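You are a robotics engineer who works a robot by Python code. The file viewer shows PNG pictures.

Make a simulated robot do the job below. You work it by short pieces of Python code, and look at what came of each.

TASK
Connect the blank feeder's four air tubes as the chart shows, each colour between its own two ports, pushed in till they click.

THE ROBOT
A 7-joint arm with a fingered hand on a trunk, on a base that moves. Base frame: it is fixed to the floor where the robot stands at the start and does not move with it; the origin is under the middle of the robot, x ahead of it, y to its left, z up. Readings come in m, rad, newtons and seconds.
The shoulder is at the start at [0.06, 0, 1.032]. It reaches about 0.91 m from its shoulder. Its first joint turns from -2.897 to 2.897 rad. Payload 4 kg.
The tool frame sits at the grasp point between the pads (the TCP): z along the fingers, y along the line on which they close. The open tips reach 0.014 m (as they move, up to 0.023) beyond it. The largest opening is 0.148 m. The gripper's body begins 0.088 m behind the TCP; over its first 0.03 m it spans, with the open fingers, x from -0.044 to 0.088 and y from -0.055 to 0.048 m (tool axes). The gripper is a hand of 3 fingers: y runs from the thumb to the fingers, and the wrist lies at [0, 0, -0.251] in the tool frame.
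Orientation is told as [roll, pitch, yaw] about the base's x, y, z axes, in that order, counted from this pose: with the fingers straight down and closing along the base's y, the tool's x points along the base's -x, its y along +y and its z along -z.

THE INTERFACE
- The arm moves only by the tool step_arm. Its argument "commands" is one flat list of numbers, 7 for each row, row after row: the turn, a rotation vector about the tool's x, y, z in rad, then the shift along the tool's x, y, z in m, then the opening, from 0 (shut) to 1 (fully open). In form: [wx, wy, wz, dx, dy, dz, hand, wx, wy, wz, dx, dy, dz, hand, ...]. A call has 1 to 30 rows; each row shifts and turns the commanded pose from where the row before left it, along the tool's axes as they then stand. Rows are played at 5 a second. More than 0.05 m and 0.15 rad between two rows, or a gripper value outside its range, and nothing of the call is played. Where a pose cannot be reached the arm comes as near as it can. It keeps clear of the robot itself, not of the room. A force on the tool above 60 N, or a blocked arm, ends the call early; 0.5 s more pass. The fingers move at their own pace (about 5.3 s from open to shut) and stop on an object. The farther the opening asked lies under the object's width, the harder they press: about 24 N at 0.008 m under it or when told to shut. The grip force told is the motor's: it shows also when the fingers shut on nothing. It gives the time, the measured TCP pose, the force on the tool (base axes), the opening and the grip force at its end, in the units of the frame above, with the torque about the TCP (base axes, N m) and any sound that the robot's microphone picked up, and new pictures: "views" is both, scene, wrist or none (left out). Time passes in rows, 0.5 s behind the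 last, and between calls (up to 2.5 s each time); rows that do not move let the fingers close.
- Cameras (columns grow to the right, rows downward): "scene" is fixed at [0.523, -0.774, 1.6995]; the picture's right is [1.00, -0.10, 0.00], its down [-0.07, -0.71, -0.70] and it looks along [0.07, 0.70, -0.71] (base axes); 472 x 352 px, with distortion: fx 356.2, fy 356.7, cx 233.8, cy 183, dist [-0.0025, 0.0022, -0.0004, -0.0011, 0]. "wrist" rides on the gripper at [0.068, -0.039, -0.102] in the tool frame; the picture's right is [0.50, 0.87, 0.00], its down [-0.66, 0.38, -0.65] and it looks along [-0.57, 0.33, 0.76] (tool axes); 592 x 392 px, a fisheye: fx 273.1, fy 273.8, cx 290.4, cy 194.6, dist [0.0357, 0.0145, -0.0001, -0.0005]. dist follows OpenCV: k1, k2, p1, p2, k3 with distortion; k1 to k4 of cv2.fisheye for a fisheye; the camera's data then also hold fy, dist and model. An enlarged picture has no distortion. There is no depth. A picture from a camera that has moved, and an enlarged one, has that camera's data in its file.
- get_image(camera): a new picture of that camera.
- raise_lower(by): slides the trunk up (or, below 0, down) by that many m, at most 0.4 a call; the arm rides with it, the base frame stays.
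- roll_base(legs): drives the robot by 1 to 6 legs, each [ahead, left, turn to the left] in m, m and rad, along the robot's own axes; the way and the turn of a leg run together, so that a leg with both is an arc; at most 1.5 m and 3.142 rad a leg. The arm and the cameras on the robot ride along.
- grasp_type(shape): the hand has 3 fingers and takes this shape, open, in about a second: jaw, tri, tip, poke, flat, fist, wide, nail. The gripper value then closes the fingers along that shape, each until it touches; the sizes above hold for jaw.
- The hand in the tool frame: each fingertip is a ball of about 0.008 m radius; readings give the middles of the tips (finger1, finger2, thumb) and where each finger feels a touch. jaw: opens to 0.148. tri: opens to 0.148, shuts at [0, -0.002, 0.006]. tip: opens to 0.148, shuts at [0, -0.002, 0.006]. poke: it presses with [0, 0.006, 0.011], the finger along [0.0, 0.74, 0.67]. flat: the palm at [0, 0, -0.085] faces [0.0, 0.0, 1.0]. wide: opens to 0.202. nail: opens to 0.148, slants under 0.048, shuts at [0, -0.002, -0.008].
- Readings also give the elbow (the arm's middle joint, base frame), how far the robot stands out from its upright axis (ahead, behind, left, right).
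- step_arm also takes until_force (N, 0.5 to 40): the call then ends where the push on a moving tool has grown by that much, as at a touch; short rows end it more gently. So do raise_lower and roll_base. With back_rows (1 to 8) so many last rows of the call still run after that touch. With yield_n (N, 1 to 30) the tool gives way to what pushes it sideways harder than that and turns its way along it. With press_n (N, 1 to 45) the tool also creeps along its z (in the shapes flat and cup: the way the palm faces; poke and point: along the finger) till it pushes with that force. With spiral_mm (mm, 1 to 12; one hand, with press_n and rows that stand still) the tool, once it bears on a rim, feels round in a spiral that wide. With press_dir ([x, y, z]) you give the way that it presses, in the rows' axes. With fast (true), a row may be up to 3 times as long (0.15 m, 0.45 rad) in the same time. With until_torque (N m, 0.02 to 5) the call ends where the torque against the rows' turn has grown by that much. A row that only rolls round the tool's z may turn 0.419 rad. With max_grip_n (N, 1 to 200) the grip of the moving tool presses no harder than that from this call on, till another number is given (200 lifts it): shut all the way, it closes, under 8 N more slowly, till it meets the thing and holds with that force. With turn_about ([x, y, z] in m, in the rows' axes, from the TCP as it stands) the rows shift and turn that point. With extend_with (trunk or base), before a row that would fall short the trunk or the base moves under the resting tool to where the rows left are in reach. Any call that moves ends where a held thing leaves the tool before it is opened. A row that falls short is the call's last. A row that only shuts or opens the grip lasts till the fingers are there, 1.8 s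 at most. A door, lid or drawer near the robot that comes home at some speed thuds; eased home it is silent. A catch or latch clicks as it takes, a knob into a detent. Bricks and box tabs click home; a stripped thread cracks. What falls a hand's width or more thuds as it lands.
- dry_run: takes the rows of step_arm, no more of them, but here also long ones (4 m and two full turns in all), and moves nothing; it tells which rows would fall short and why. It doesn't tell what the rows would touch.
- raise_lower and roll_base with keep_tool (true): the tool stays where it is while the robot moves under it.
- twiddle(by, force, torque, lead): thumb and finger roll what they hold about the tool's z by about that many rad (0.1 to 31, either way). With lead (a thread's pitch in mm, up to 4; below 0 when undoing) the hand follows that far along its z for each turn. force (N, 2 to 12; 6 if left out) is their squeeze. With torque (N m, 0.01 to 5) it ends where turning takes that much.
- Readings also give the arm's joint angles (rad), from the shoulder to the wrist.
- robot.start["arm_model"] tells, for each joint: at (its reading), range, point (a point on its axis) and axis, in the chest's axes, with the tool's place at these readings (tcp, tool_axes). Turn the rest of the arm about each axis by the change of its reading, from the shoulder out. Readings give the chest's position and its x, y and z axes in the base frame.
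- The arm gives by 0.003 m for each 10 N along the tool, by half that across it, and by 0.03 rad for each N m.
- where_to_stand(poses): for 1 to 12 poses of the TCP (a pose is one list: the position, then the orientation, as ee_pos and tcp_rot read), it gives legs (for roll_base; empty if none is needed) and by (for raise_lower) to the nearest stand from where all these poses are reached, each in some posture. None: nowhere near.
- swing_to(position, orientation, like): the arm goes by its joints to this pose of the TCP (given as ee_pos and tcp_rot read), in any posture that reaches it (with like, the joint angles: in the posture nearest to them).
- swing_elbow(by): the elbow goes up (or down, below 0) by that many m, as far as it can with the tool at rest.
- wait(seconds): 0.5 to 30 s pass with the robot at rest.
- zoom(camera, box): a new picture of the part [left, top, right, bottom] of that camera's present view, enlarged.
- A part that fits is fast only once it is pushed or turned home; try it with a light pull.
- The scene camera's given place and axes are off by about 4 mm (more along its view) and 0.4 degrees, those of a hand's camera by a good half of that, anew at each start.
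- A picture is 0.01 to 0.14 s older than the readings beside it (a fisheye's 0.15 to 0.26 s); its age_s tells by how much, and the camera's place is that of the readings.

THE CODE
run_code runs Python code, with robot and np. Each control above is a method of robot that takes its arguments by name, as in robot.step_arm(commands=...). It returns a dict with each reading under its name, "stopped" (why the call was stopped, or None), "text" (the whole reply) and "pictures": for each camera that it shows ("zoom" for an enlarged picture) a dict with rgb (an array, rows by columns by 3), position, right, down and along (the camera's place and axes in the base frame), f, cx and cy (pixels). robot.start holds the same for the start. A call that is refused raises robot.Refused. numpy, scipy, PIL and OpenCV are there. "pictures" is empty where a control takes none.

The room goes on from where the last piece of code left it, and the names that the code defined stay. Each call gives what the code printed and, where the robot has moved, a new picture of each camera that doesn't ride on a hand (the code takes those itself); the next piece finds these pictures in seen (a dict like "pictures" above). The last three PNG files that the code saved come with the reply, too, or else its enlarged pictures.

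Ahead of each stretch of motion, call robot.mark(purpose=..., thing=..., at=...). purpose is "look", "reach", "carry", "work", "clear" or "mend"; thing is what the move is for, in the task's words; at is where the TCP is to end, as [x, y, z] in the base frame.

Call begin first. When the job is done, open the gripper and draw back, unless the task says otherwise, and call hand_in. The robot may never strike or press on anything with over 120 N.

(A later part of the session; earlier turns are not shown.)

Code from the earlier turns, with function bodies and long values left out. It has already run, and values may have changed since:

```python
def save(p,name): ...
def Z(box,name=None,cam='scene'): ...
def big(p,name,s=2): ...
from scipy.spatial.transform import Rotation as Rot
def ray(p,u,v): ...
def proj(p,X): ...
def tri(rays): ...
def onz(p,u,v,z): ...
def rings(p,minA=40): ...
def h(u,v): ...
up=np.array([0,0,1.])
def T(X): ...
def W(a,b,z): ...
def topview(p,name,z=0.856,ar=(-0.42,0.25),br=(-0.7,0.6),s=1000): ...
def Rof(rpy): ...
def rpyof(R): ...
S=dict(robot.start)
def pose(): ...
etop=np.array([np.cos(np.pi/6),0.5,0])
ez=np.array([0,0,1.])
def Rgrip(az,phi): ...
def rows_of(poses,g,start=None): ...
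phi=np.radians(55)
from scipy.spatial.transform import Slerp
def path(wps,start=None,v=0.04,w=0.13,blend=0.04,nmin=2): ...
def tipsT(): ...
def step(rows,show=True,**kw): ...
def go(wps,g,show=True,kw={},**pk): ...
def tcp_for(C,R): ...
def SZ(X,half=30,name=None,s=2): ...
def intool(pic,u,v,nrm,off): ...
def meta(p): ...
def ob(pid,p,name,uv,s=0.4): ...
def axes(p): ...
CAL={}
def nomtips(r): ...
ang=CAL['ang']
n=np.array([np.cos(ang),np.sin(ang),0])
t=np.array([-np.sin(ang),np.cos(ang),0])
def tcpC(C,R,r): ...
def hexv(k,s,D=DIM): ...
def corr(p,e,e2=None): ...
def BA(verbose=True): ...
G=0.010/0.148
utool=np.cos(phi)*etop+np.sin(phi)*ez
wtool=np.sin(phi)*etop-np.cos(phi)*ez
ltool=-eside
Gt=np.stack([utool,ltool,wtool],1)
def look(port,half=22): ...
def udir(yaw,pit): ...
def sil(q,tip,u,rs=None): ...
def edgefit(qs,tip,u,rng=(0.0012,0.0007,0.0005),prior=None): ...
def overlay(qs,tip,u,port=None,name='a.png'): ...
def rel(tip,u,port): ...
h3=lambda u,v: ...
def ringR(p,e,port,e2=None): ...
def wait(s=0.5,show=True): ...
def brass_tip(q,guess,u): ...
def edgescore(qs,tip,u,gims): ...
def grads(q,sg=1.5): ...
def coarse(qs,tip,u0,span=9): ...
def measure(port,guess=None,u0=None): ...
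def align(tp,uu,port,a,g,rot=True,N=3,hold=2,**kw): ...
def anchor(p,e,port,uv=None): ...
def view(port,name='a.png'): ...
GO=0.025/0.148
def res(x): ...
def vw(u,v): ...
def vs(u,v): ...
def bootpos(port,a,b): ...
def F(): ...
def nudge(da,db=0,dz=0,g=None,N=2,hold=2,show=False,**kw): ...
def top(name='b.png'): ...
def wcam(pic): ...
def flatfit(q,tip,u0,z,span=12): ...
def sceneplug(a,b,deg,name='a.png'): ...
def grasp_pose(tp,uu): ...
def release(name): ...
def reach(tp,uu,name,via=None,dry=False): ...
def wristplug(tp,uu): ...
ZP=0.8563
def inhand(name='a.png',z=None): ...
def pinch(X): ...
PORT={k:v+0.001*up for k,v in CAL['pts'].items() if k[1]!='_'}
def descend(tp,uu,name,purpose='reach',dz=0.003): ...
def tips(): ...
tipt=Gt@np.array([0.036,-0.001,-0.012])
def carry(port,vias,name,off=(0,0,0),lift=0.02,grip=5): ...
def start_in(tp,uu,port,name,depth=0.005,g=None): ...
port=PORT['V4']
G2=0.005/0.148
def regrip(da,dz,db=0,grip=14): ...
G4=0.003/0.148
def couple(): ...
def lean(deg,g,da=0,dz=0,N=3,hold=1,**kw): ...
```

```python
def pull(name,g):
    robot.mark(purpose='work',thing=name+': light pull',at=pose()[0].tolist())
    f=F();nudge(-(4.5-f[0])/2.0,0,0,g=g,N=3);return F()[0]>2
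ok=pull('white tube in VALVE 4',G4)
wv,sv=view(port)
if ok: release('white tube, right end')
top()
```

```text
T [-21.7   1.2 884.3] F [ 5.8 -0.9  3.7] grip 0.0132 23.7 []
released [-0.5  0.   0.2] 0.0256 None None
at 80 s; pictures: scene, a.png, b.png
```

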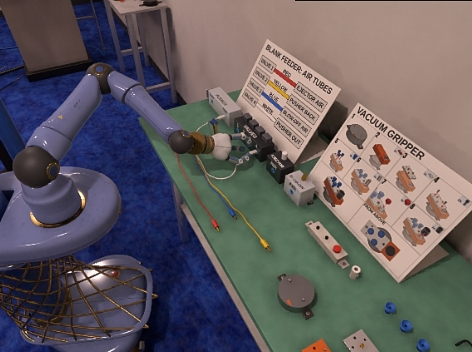

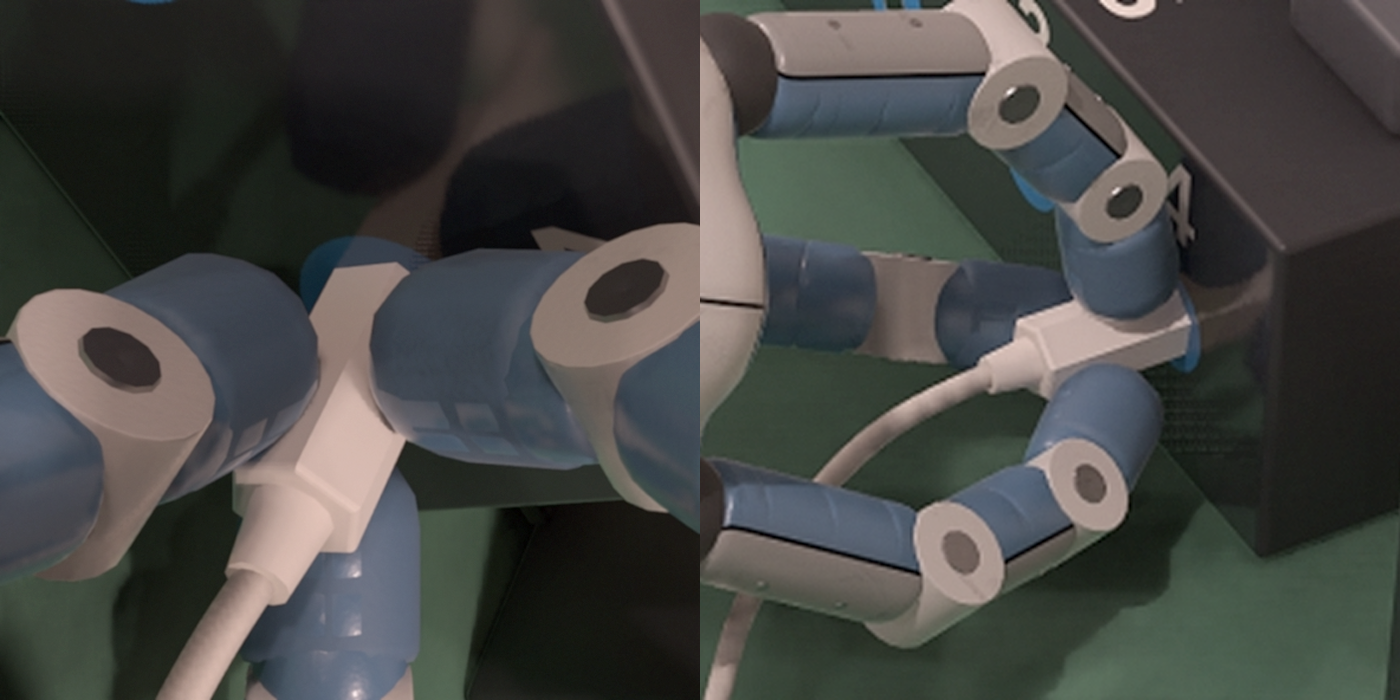

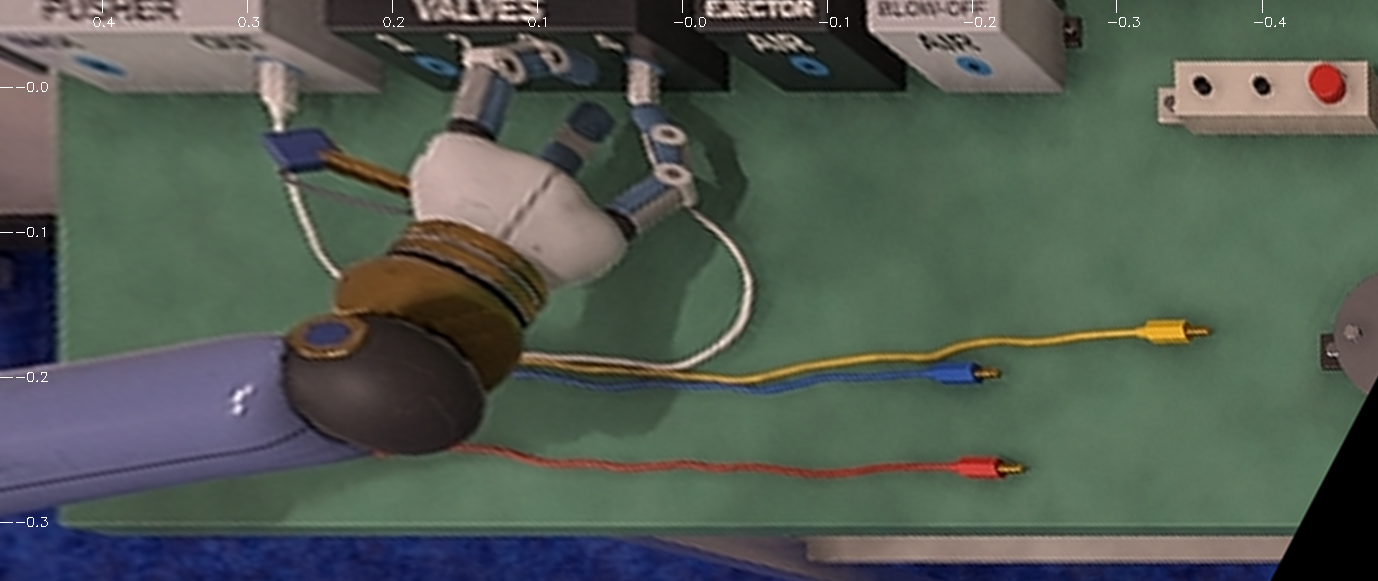

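```python
def reach(tp,uu,name,dry=False,z=0.94):
    tg,Rg,u,l=grasp_pose(tp,uu);pre=tg+0.026*up+0.012*l-0.012*u;p,R=pose()
    def mixR(f): return Slerp([0,1],Rot.from_matrix([R,Rg]))([f]).as_matrix()[0]
    a=p+0.2*(pre-p)-0.015*n;a[2]=z;b=p+0.85*(pre-p);b[2]=z-0.01
    wps=[(a,mixR(0.15)),(b,mixR(0.9)),(pre,Rg)]
    ps=path(wps,v=0.04,w=0.125);ps=ps+[ps[-1]]*2
    d=robot.dry_run(commands=rows_of(ps+[(tg,Rg)],GO))['text'];print(len(ps),d.split('\n')[0])
    assert d.startswith('every row'),d
    if dry: return
    robot.mark(purpose='reach',thing=name,at=tg.tolist())
    r=step(rows_of(ps,GO),show=False);print('err',np.round((T(pose()[0])-T(pre))*1000,1),S['joint angles'],'elbow',S['elbow'],r['stopped'],S.get('heard'))
tp=W(-0.178,0.281,ZP);uu=udir(ang+np.pi/2,0)
reach(tp,uu,'yellow tube, left end')
top('c.png')
tp2,uu2=wristplug(tp,uu)
```

```text
17 every row is in reach
err [ 0.8  0.8 -0.1] [-0.965, 0.953, -0.953, 1.773, 1.585, 1.709, -1.475] elbow [0.2465, 0.2213, 1.2106] None None
plug tip [-177.   272.6  856.3] dir 88.3 rms 1.82
at 83 s; pictures: scene, c.png, a.png, b.png
```

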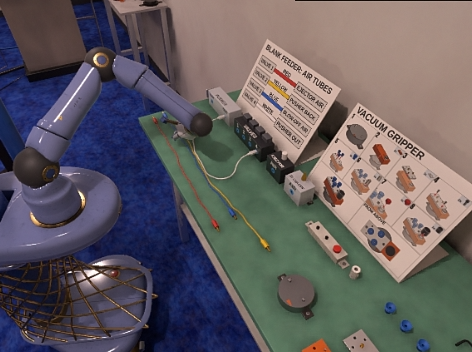

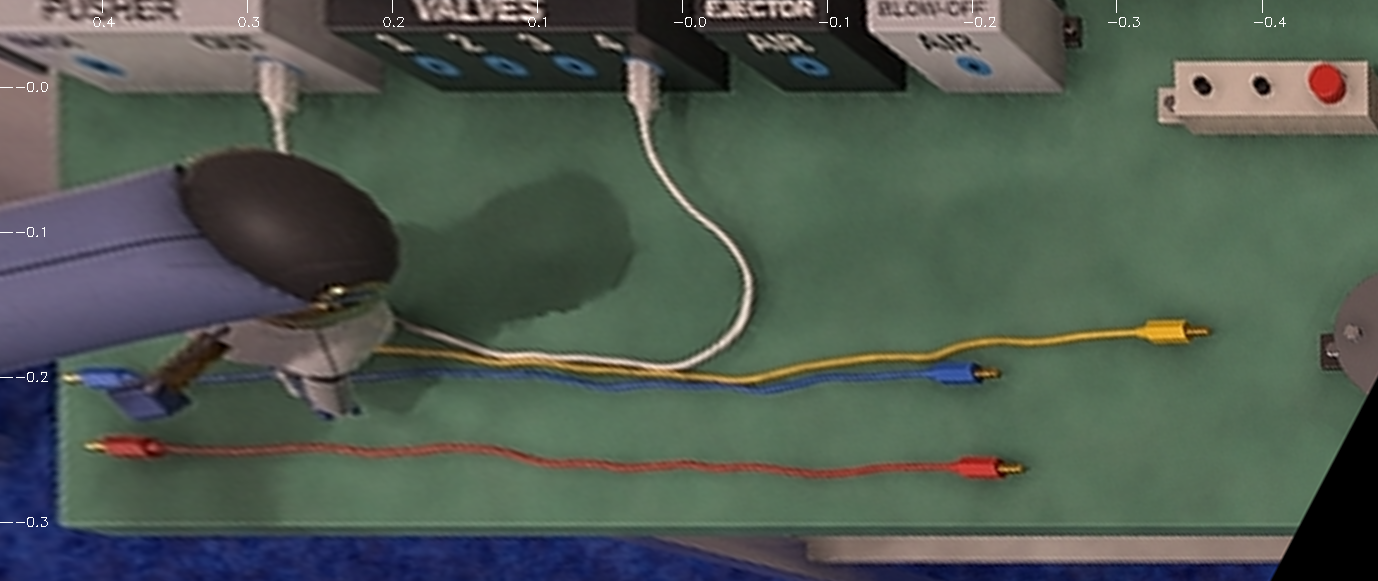

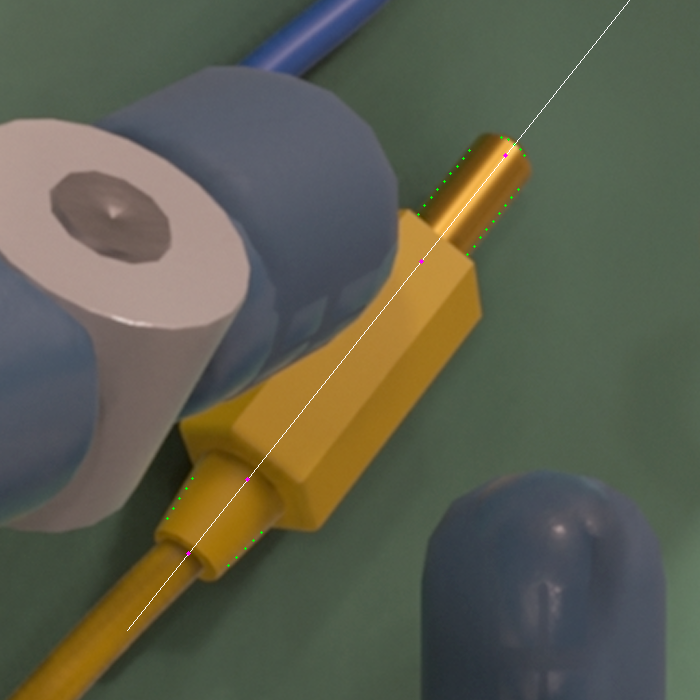

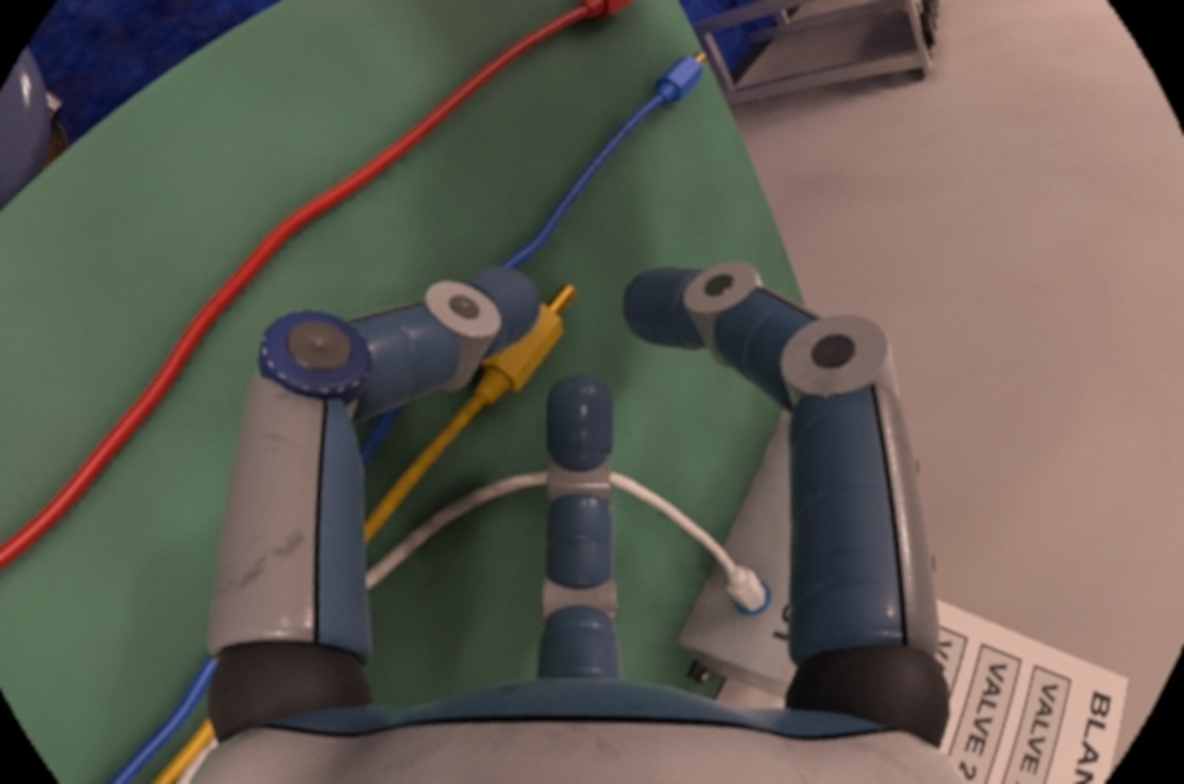

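```python
def setphi(deg):
    global phi,utool,wtool,Gt,tipt
    phi=np.radians(deg);utool=np.cos(phi)*etop+np.sin(phi)*ez;wtool=np.sin(phi)*etop-np.cos(phi)*ez;Gt=np.stack([utool,ltool,wtool],1)
    tipt=0.006*ez-0.0072*etop+Gt@np.array([0.035,-0.001,-0.003])
def inhand(name='a.png',r=0.0205,dw=-0.0015):
    w=Z([200,90,370,260],cam='wrist');q=wcam(w);p,R=pose();c=p+R@(0.006*ez-r/2*etop)
    g=c+R@Gt@np.array([0.036,0,dw]);uv=brass_tip(q,g,R@utool);X=onz(q,*uv,g[2]);e=Gt.T@R.T@(X-c)
    print('tip from pinch centre',np.round(e*1000,1));big(w,name,1);return e
setphi(47)
u_=uu2;l_=np.cross(up,u_)
descend(tp2-0.0018*l_,uu2,'yellow tube, left end',dz=0.0035)
e=inhand()
```

```text
down [-0.4 -1.3 -0.7] [-1.6 -0.   7.7] None
tips [array([18. ,  0.3, 10.8]), array([ -2. , -18.5, -11.6]), array([-2.7, 15.7, -9.6])] 
touch [None, array([  1.4, -14.9, -19.5]), array([  0.5,  15. , -20.5])] 0.0242 0.0
tip from pinch centre [36.4 -2.3 -1.5]
at 85 s; pictures: scene, a.png
```

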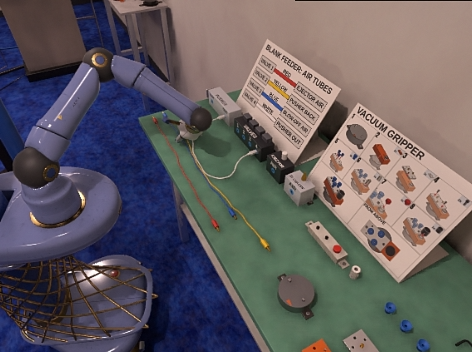

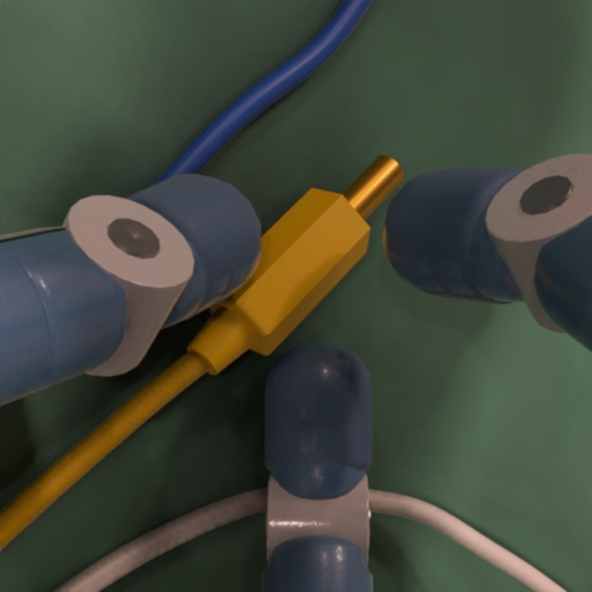

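```python
def pinch(name,port,dl=0):
    p,R=pose();f=max(0,F()[2]);dz=np.clip((7-f)/2200,0,0.003);d=R@ltool*dl-dz*up
    robot.mark(purpose='reach',thing=name,at=p.tolist())
    r=step(rows_of([(p+d,R)]*3,G),show=False,max_grip_n=4);print('pinch',F());tips()
    e=inhand('a.png',0.0145,-0.002)
    assert S['grip_width']>0.011 and S['finger_force']>2
    p,R=pose();robot.mark(purpose='carry',thing=name,at=(port-0.047*n+0.012*up).tolist())
    r=step(rows_of([(p+0.004*up,R),(p+0.013*up,R),(p+0.025*up,R)],G),show=False);print('lift',F(),r['stopped']);tips()
    e=inhand('b.png',0.0145,-0.002)
pinch('yellow tube, left end',PORT['PB'])
```

```text
pinch [-0.9 -0.4  4.5]
tips [array([ 7.8, -0.5,  4.2]), array([  1.7, -13.9,  -7.8]), array([-0.5, 11.5, -7.9])] 
touch [None, array([  0.9,  -8.4, -10. ]), array([ -0.3,   7.9, -12.6])] 0.0138 4.0
tip from pinch centre [35.9 -4.  -2. ]
lift [0.2 0.7 0.1] None
tips [array([9.6, 0.8, 5.4]), array([  1.7, -13.1,  -7.2]), array([-0.2, 12.5, -8.6])] 
touch [None, array([ 0.7, -7. , -9. ]), array([-1.2,  6. , -9.9])] 0.014 2.9
tip from pinch centre [36.3 -3.3 -2. ]
at 88 s; pictures: scene, a.png, b.png
```

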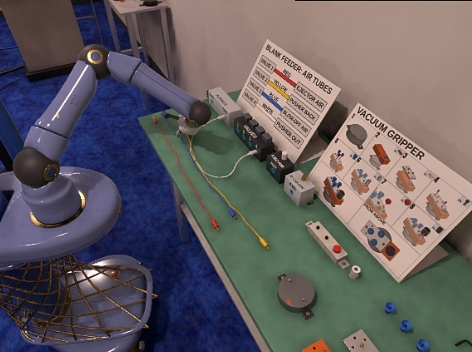

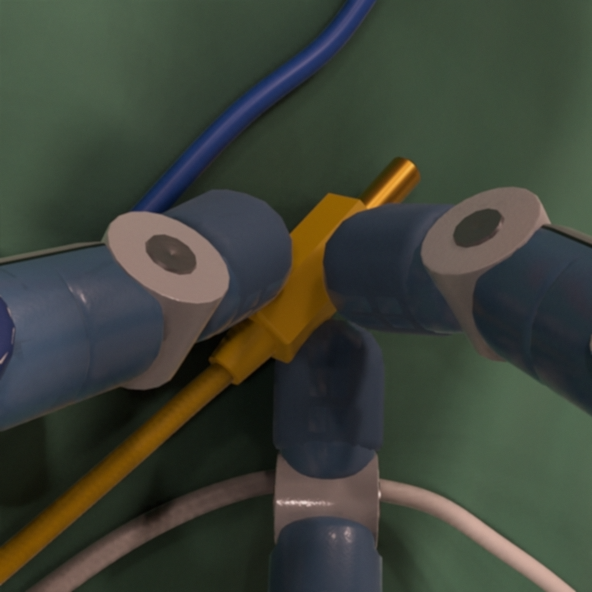

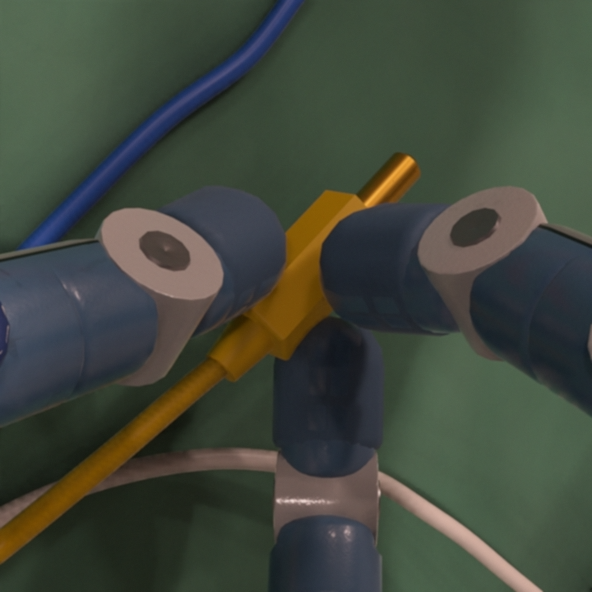

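```python
port=PORT['PB'];OFF=(-0.002,-0.003,0)
if carry(port,[(-0.11,0.25,0.99,75),(-0.075,0.35,0.96,22)],'yellow tube, left end',off=OFF,lift=0):
    top()
    tp,uu,M_=measure(port)
```

```text
21 every row is in reach
carried [ 1.4 -0.   0.5] [ 0.3  0.2 -0.3] [-1.702, 1.23, -1.276, 1.553, 1.429, 0.487, 0.761] None None
tips [array([ 9.9, -0. ,  4.6]), array([  1.7, -13.1,  -7.2]), array([-0.2, 12.5, -8.6])] 
touch [None, array([ 1.2, -6.9, -9.3]), array([ -0.5,   6.6, -11. ])] 0.0132 3.4
anchor [ 1.6  3.1 -0.4] 1.06 gap 0.37
tip-port mm a,b,z [-10.15  -0.91   1.11] yaw,pitch deg [0.81 0.38]
tip-port mm a,b,z [-10.04  -0.87   0.96] yaw,pitch deg [ 0.24 -0.78]
rms 1.6 in grip frame [ 0.0355 -0.002  -0.0114] [ 0.9998  0.0032 -0.0202]
at 92 s; pictures: scene, b.png, a.png
```

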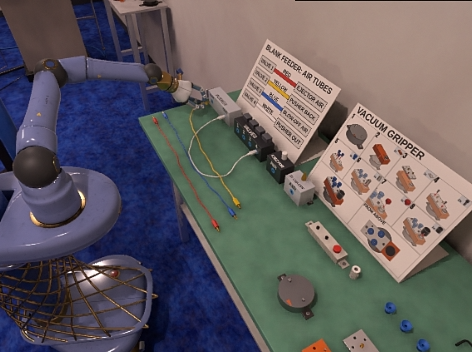

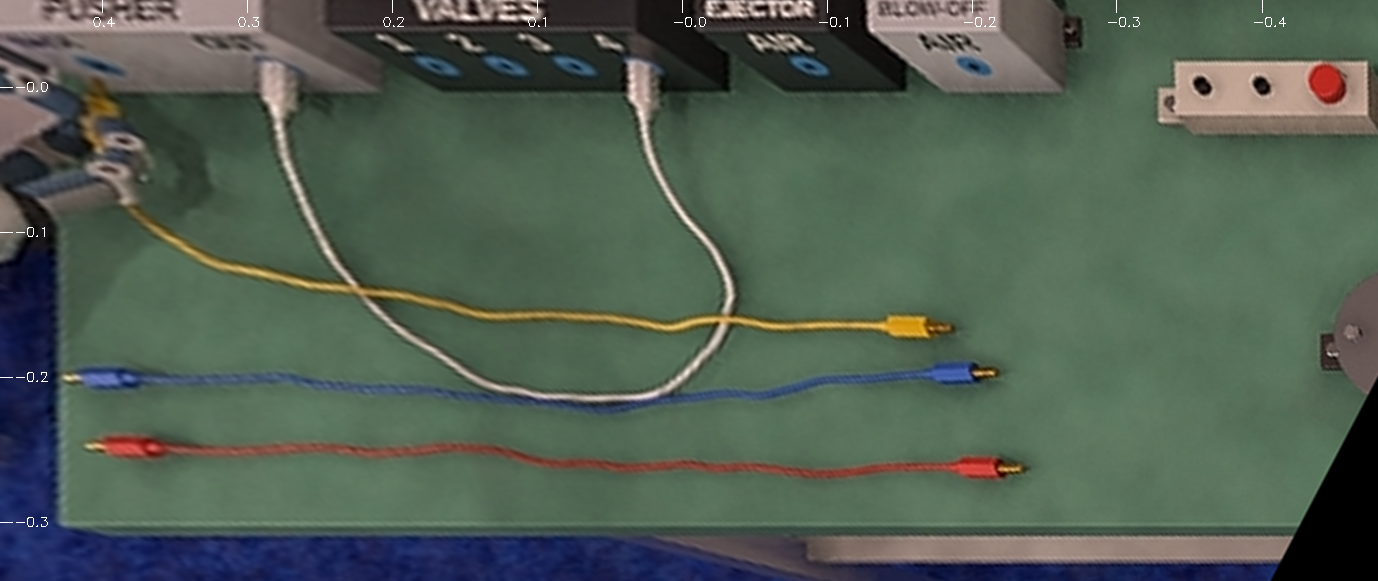

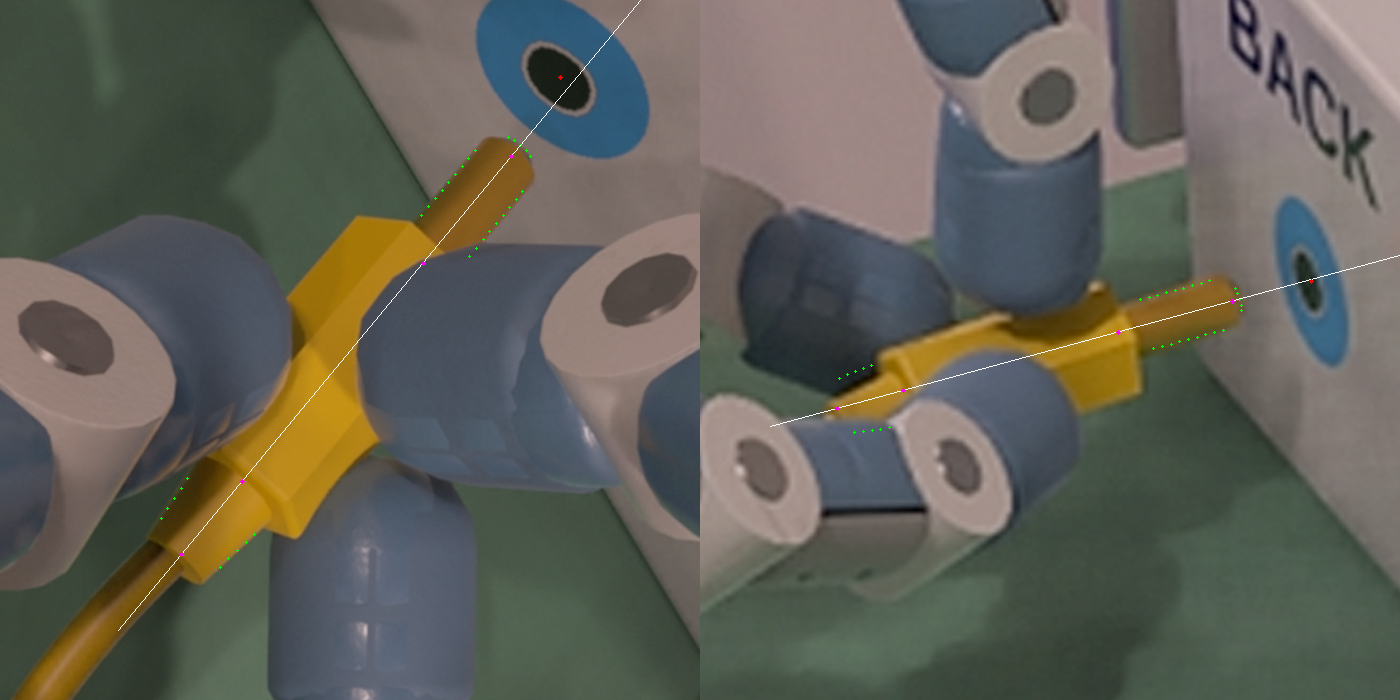

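```python
uu=udir(ang+np.radians(1.5),np.radians(1.2))
def insert1(tp,uu,port,name):
    global a_ref,SH
    p,R=pose();a_ref=(tp-port)@n-(p-port)@n;SH=M_[2]['position']-corr(M_[0],CAL['ew'])['position']
    start_in(tp,uu,port,name,depth=0.004)
    f=F()
    if f[0]<-3.5: print('RESISTS');return False
    nudge(6.5,0,-0.3,g=G2,N=4,max_grip_n=7);tips();print('depth est',((pose()[0]-port)@n+a_ref-0.001)*1000);return True
insert1(tp,uu,port,'yellow tube into PUSHER BACK')
wv,sv=view(port)
```

```text
in [-0.1 -1.3  1. ] [-1.2 -0.4  0.3] None
tips [array([ 9.9, -0. ,  4.6]), array([  1.7, -13.1,  -7.2]), array([-0.2, 12.5, -8.6])] 
touch [None, array([ 1. , -6.9, -9.2]), array([ -0. ,   5.8, -10.6])] 0.0132 3.3
T [-26.1 363.3 892.2] F [-1.6 -0.5  1.2] grip 0.0124 3.0 []
tips [array([ 9.4, -0.8,  4.2]), array([  0.1, -11.1,  -7.5]), array([-0.7,  9.2, -7.3])] 
touch [None, array([  4.5,  -6.6, -13.6]), array([ -0.2,   5.9, -11.5])] 0.0124 3.0
depth est 10.486059731566675
at 95 s; pictures: scene, a.png
```

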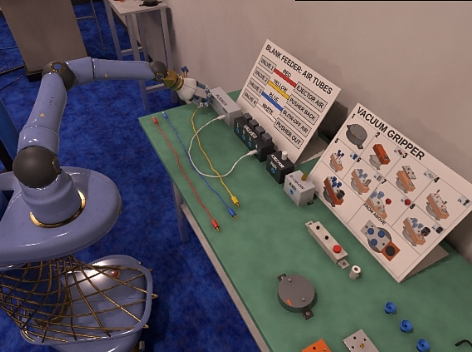

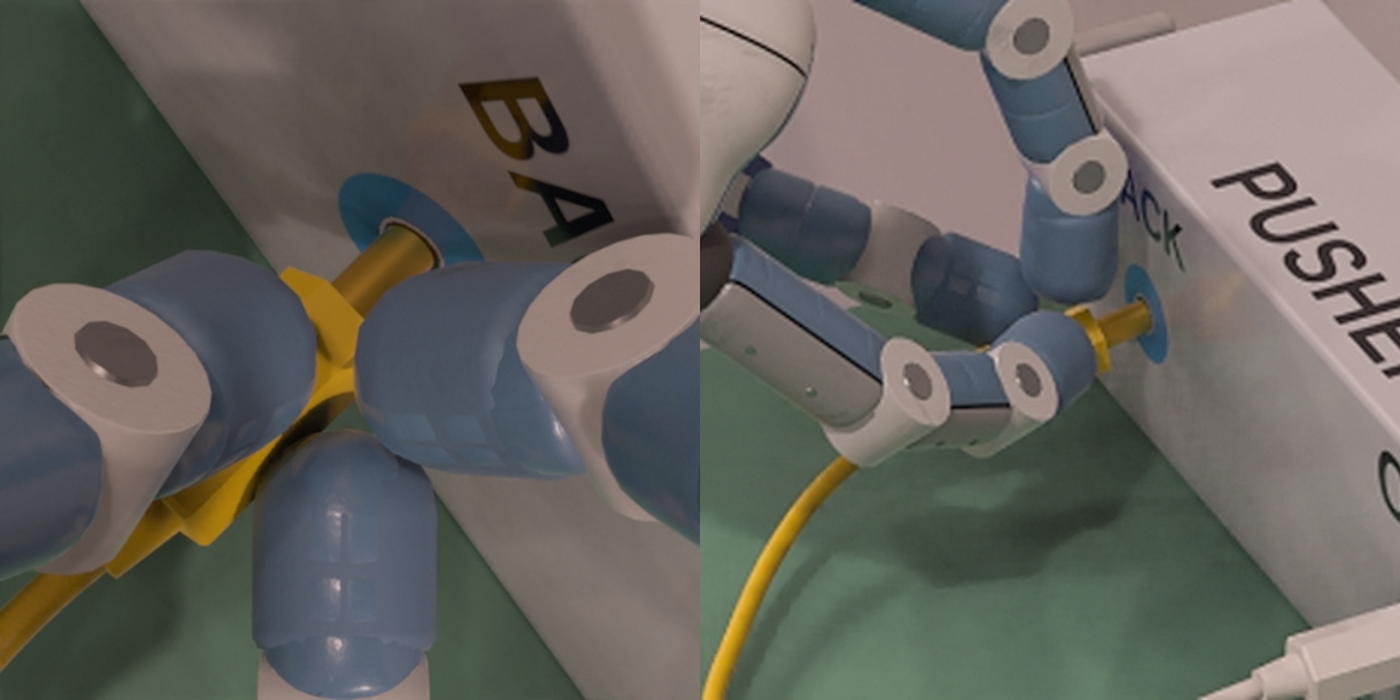

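```python
def to_push_pose(port,Crel,lean_deg,name,purpose='work',close=None):
    p,R=pose();f=F();pc=p-(f[0]/2100)*n-(f[2]/2500)*up-(f[1]/3000)*t
    Rn_=Rgrip(ang,np.radians(lean_deg));tg=tcpC(port-SH+(Crel[0]*n+Crel[1]*t+Crel[2]*up)/1000,Rn_,0.0135)
    robot.mark(purpose=purpose,thing=name,at=tg.tolist())
    ps=[(pc,R)]+path([(tg,Rn_)],start=(pc,R),v=0.008,w=0.13);ps+=[ps[-1]]*2
    gs=[0.019/0.148]+[0.023/0.148]*(len(ps)-1)
    r=step(rows_of(ps,gs,start=(pc,R)),show=False);print('at',np.round((T(pose()[0])-T(tg))*1000,1),F(),r['stopped'],S['joint angles']);tips()
to_push_pose(port,(-33,0.8,-9),68,'yellow tube into PUSHER BACK')
setphi(68)
wv,sv=view(port)
```

```text
at [-2.   1.1 -1.1] [0.  0.2 0.3] None [-1.85, 1.58, -1.412, 1.686, 2.313, 0.311, 0.269]
tips [array([18. , -0.5, 10.8]), array([ -2.5, -17.3, -11.2]), array([ -2.2,  16.3, -11.1])] 
touch [] 0.0232 0.0
at 98 s; pictures: scene, a.png
```

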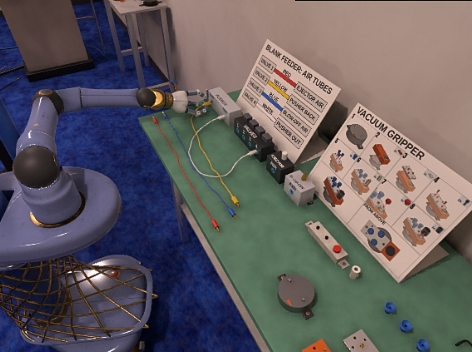

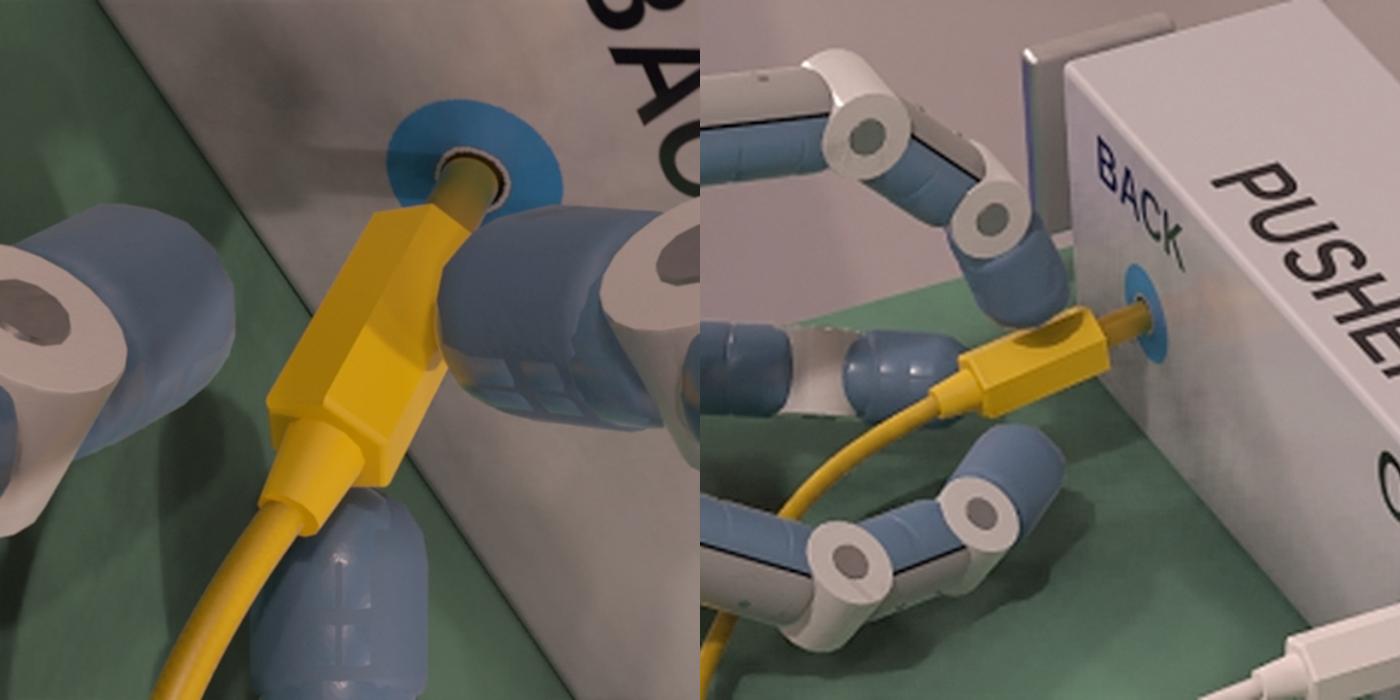

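```python
def centre_err(port,a,b):
    Xb=bootpos(port,a,b);q=wcam(wv);qa,_=anchor(q,np.zeros(6),port);sh=qa['position']-q['position'];p,R=pose()
    u=port-0.0005*up-Xb;u/=np.linalg.norm(u);want=Xb+0.012*u-0.004*up
    C=p+sh+R@(0.006*ez-0.00675*etop);e=(T(want)-T(C))*1000;print('C now',(T(C)-T(port))*1000,'move',e,'sh',np.round([sh@n,sh@t,sh[2]],4));return e,Xb
e,Xb=centre_err(port,(286,517),(935,405))
```

```text
boot-port [-44.8055  -1.2663  -5.7389] gap 0.6568725694722706
C now [-35.0968   1.2432  -9.5304] move [ 2.2053 -2.1728  1.1845] sh [0.0015 0.0025 0.0001]
at 98 s; pictures: none, as the robot has not moved
```

```python
def close_at(e,grip=16):
    p,R=pose();d=(e[0]*n+(e[1]+0.8)*t+e[2]*up)/1000
    r=step(rows_of([(p+d,R)]*4,[0.023/0.148]*2+[G4]*2),show=False,max_grip_n=grip);print('closed',np.round(T(pose()[0])*1000,1),F(),couple());tips()
close_at(e)
nudge(3.5,0.9,3.9,g=G4,N=3);print(couple());tips()
wv,sv=view(port)
```

```text
closed [-37.5 363.  879.5] [ 0.2 -0.1  0.6] [-0.01 -0.1   0.02]
tips [array([ 9.4,  1.3, 10.3]), array([  2.6, -10.3,  -7.1]), array([ 2.2, 10.7, -7.8])] 
touch [array([13.3,  1.2,  5.3]), array([ 2.8, -5. , -4.4]), array([ 2.3,  7.2, -5.4])] 0.0127 15.9
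T [-35.5 362.8 881.9] F [-3.1 -1.5  0. ] grip 0.0127 16.1 []
[ 0.   -0.04  0.03]
tips [array([9.4, 0.4, 9.7]), array([  2.6, -10.3,  -7.1]), array([ 2.2, 10.7, -7.8])] 
touch [array([9.7, 1.5, 5.2]), array([ 2.4, -5.8, -5.3]), array([ 1.4,  6.7, -5. ])] 0.0127 16.1
at 101 s; pictures: scene, a.png
```

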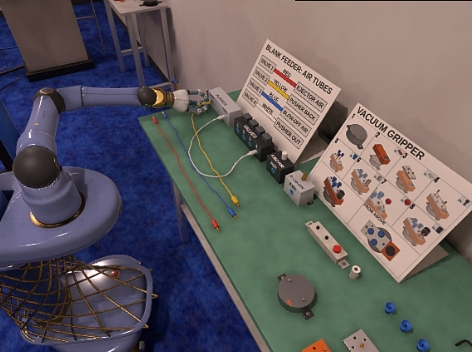

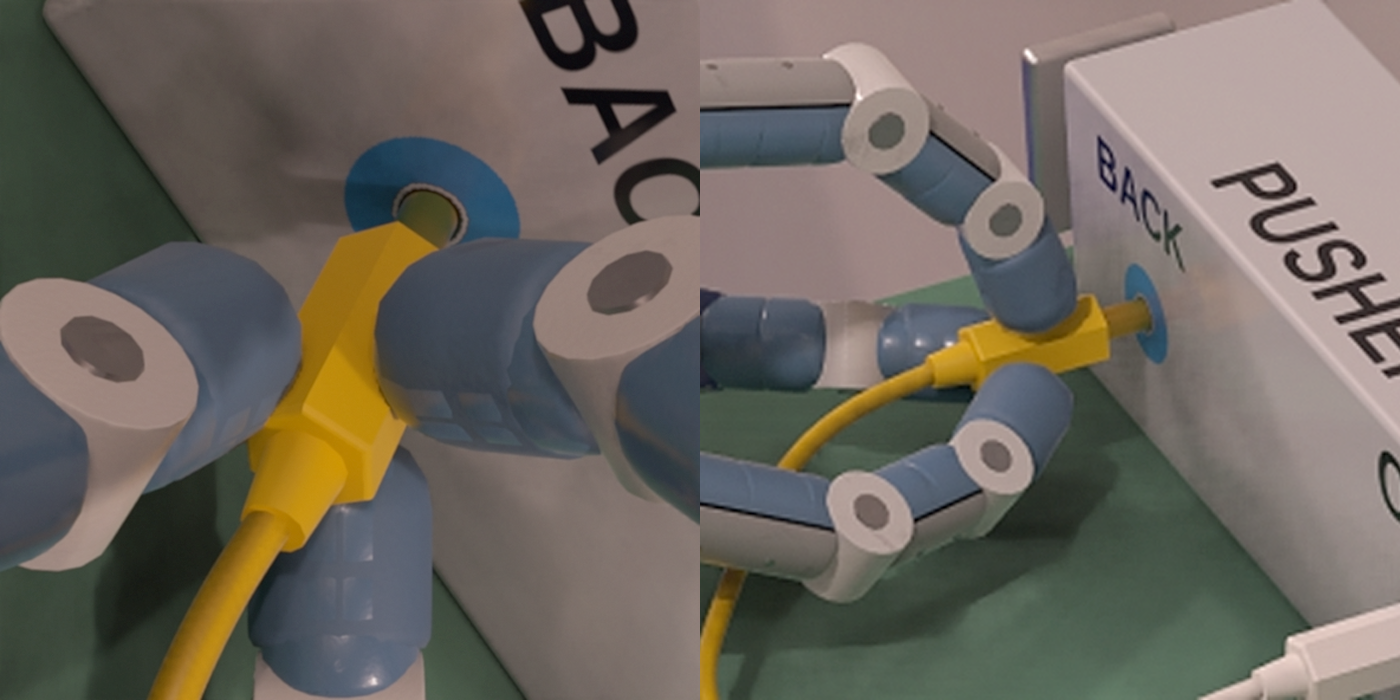

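```python
Xb=bootpos(port,(270,530),(930,373))
def home(name,da,db=0,dz=-1.0):
    robot.mark(purpose='work',thing=name,at=(pose()[0]+(da-7)*n/1000).tolist())
    nudge(da,db,dz,g=G4,N=6,hold=1);print('couple',couple());tips();return S.get('heard')
home('yellow tube into PUSHER BACK',17,-0.5)
wv,sv=view(port)
```

```text
boot-port [-44.4452   1.2521  -0.1523] gap 0.4366371391576406
T [-22.4 363.  883.5] F [-17.1  -1.4   0.9] grip 0.013 15.6 ['heard: snap']
couple [ 0.01 -0.09  0.  ]
tips [array([ 7.8, -0.3,  9.1]), array([ 2. , -9.9, -9. ]), array([ 2.2, 10.7, -7.8])] 
touch [array([10.5, -0.3,  3.6]), array([ 2. , -5.7, -6. ]), array([ 2. ,  6.2, -5.3])] 0.013 15.6
at 102 s; pictures: scene, a.png
```

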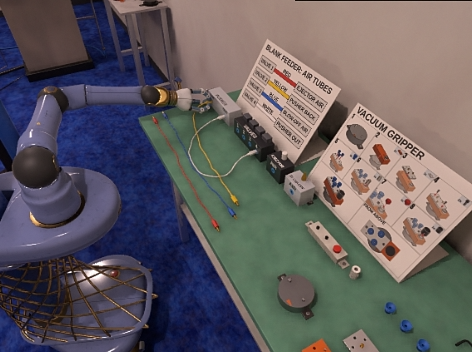

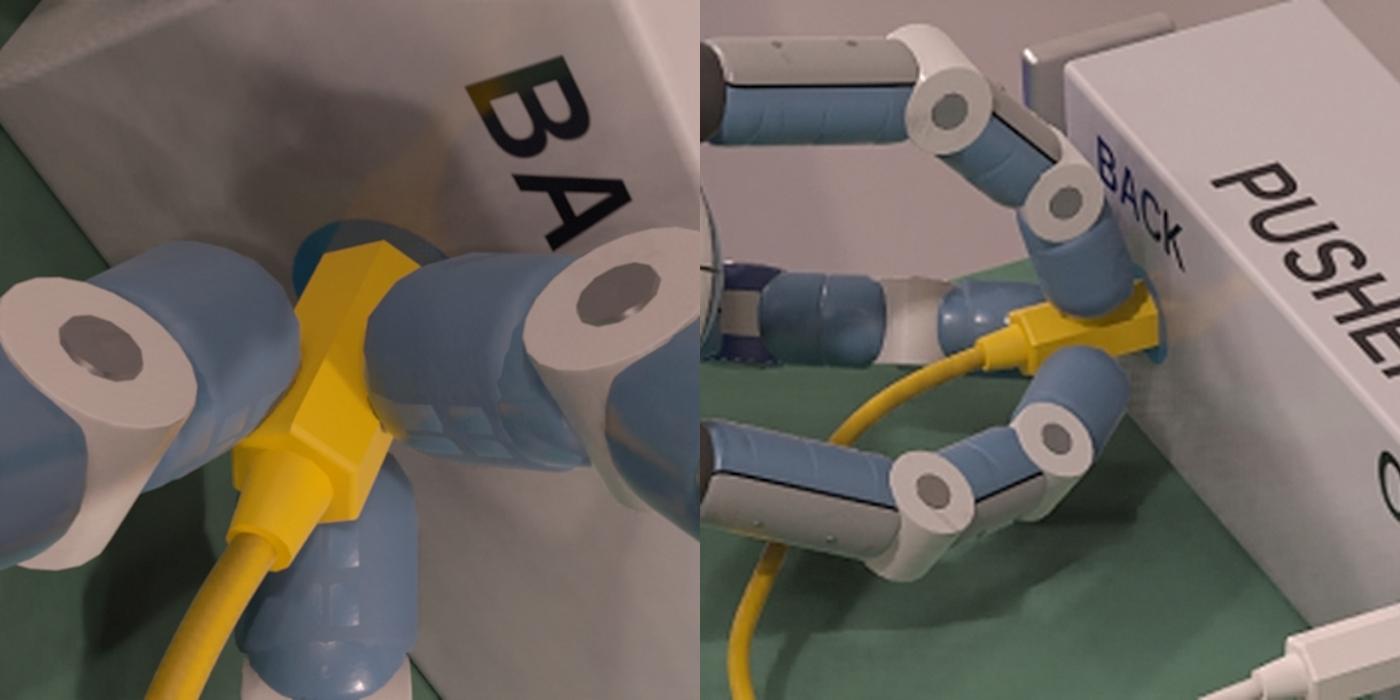

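```python
ok=pull('yellow tube in PUSHER BACK',G4)
if ok: release('yellow tube, left end')
print(S['elbow'],S['joint angles'])
top()
tp,uu=sceneplug(-0.166,-0.18,-90)
```

```text
T [-24.6 363.4 882.8] F [5.8 0.5 2.7] grip 0.0128 16.3 []
released [-0.2 -1.  -0.2] 0.0248 None None
[-0.0084, 0.3351, 1.042] [-1.874, 1.525, -1.428, 1.726, 2.271, 0.321, 0.258]
plug tip [-166.5 -173.4  855.1] dir -92.5 rms 0.86
at 106 s; pictures: scene, b.png, a.png
```

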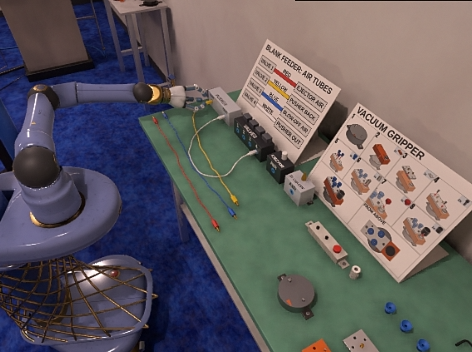

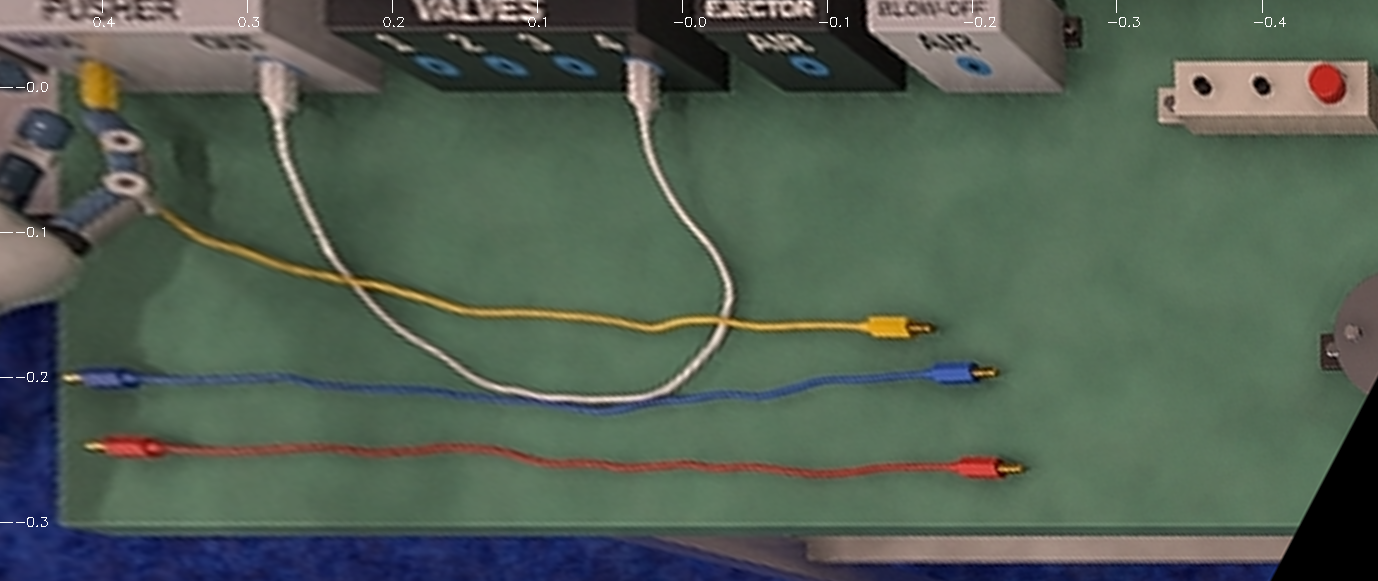

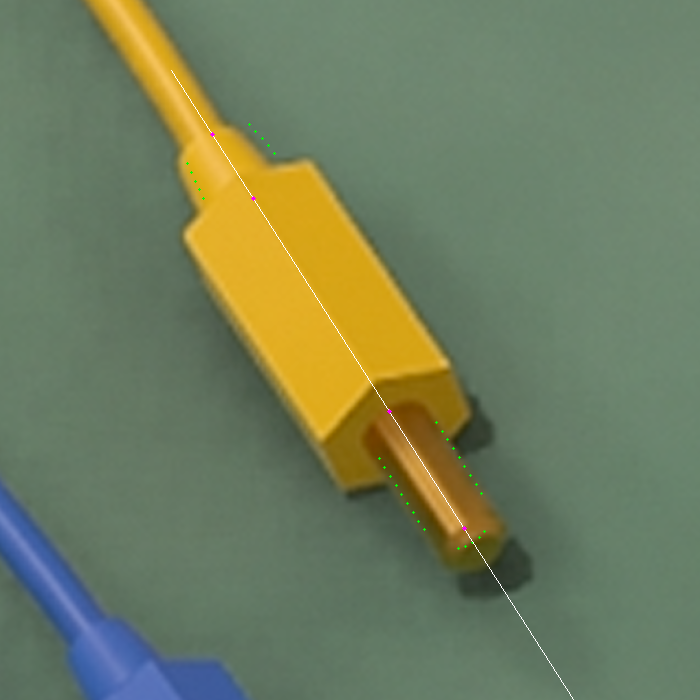

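```python
setphi(47)
tp=tp-0.003*n-0.004*t;uu=udir(ang+np.radians(-91),0)
reach(tp,uu,'yellow tube, right end')
tp2,uu2=wristplug(tp,uu)
```

```text
19 every row is in reach
err [3.2 0.7 0.3] [-0.705, 0.792, -0.515, 1.588, 2.532, -0.899, -0.157] elbow [0.2704, 0.159, 1.2451] None None
plug tip [-170.4 -175.7  856.3] dir -92.4 rms 2.35
at 110 s; pictures: scene, a.png, b.png
```

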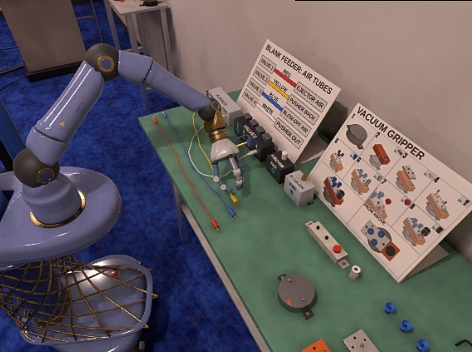

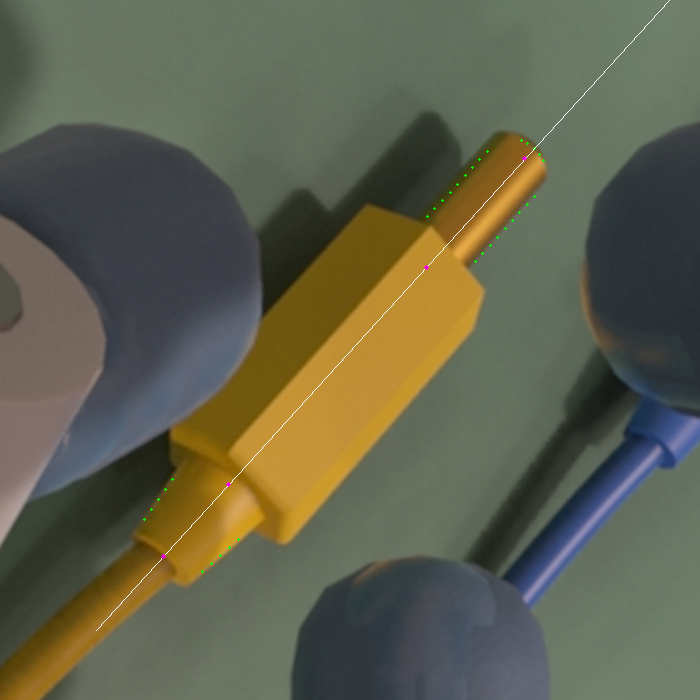

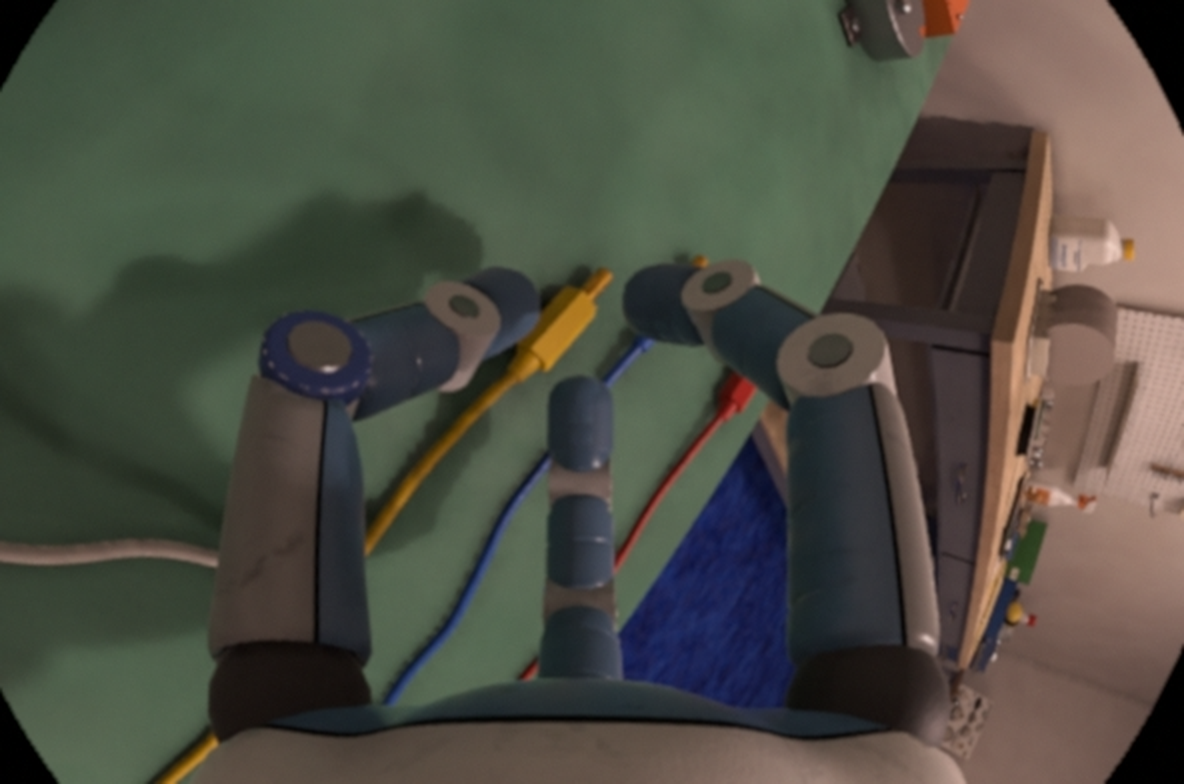

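```python
l_=np.cross(up,uu2);port=PORT['V2']
descend(tp2-0.001*l_,uu2,'yellow tube, right end',dz=0.0035)
e=inhand('c.png')
assert abs(e[1])<3.2 and 33<e[0]*1000<39.5 and F()[2]>2.5 and abs(e[1])<0.0032
pinch('yellow tube, right end',port)
```

```text
down [-1.5 -1.  -2.1] [ 1.8 -1.4  8.5] None
tips [array([18.7,  0.9, 11.1]), array([ -1.7, -18.1, -10.8]), array([ -2.7,  15.9, -10.5])] 
touch [None, array([  1.6, -15.1, -20. ]), array([  0.2,  14.2, -19.6])] 0.0239 0.1
tip from pinch centre [36.   0.4 -1.5]
pinch [1.4 0.5 6.5]
tips [array([8. , 0.1, 4.2]), array([  0.7, -13.9,  -8.8]), array([-0.9, 10.4, -8.3])] 
touch [None, array([ 0.5, -8.8, -9.5]), array([  1.4,   8. , -13.9])] 0.0125 3.6
tip from pinch centre [35.8 -0.4 -2. ]
lift [-0.4  0.7 -1. ] None
tips [array([10.9, -0.7,  3.8]), array([  1.2, -13. ,  -8.2]), array([-0.2, 12.5, -9.5])] 
touch [None, array([ 0.6, -7.4, -9.3]), array([  0.6,   6.5, -10.4])] 0.0108 3.0
tip from pinch centre [35.8  0.8 -2. ]
at 115 s; pictures: scene, c.png, a.png, b.png
```

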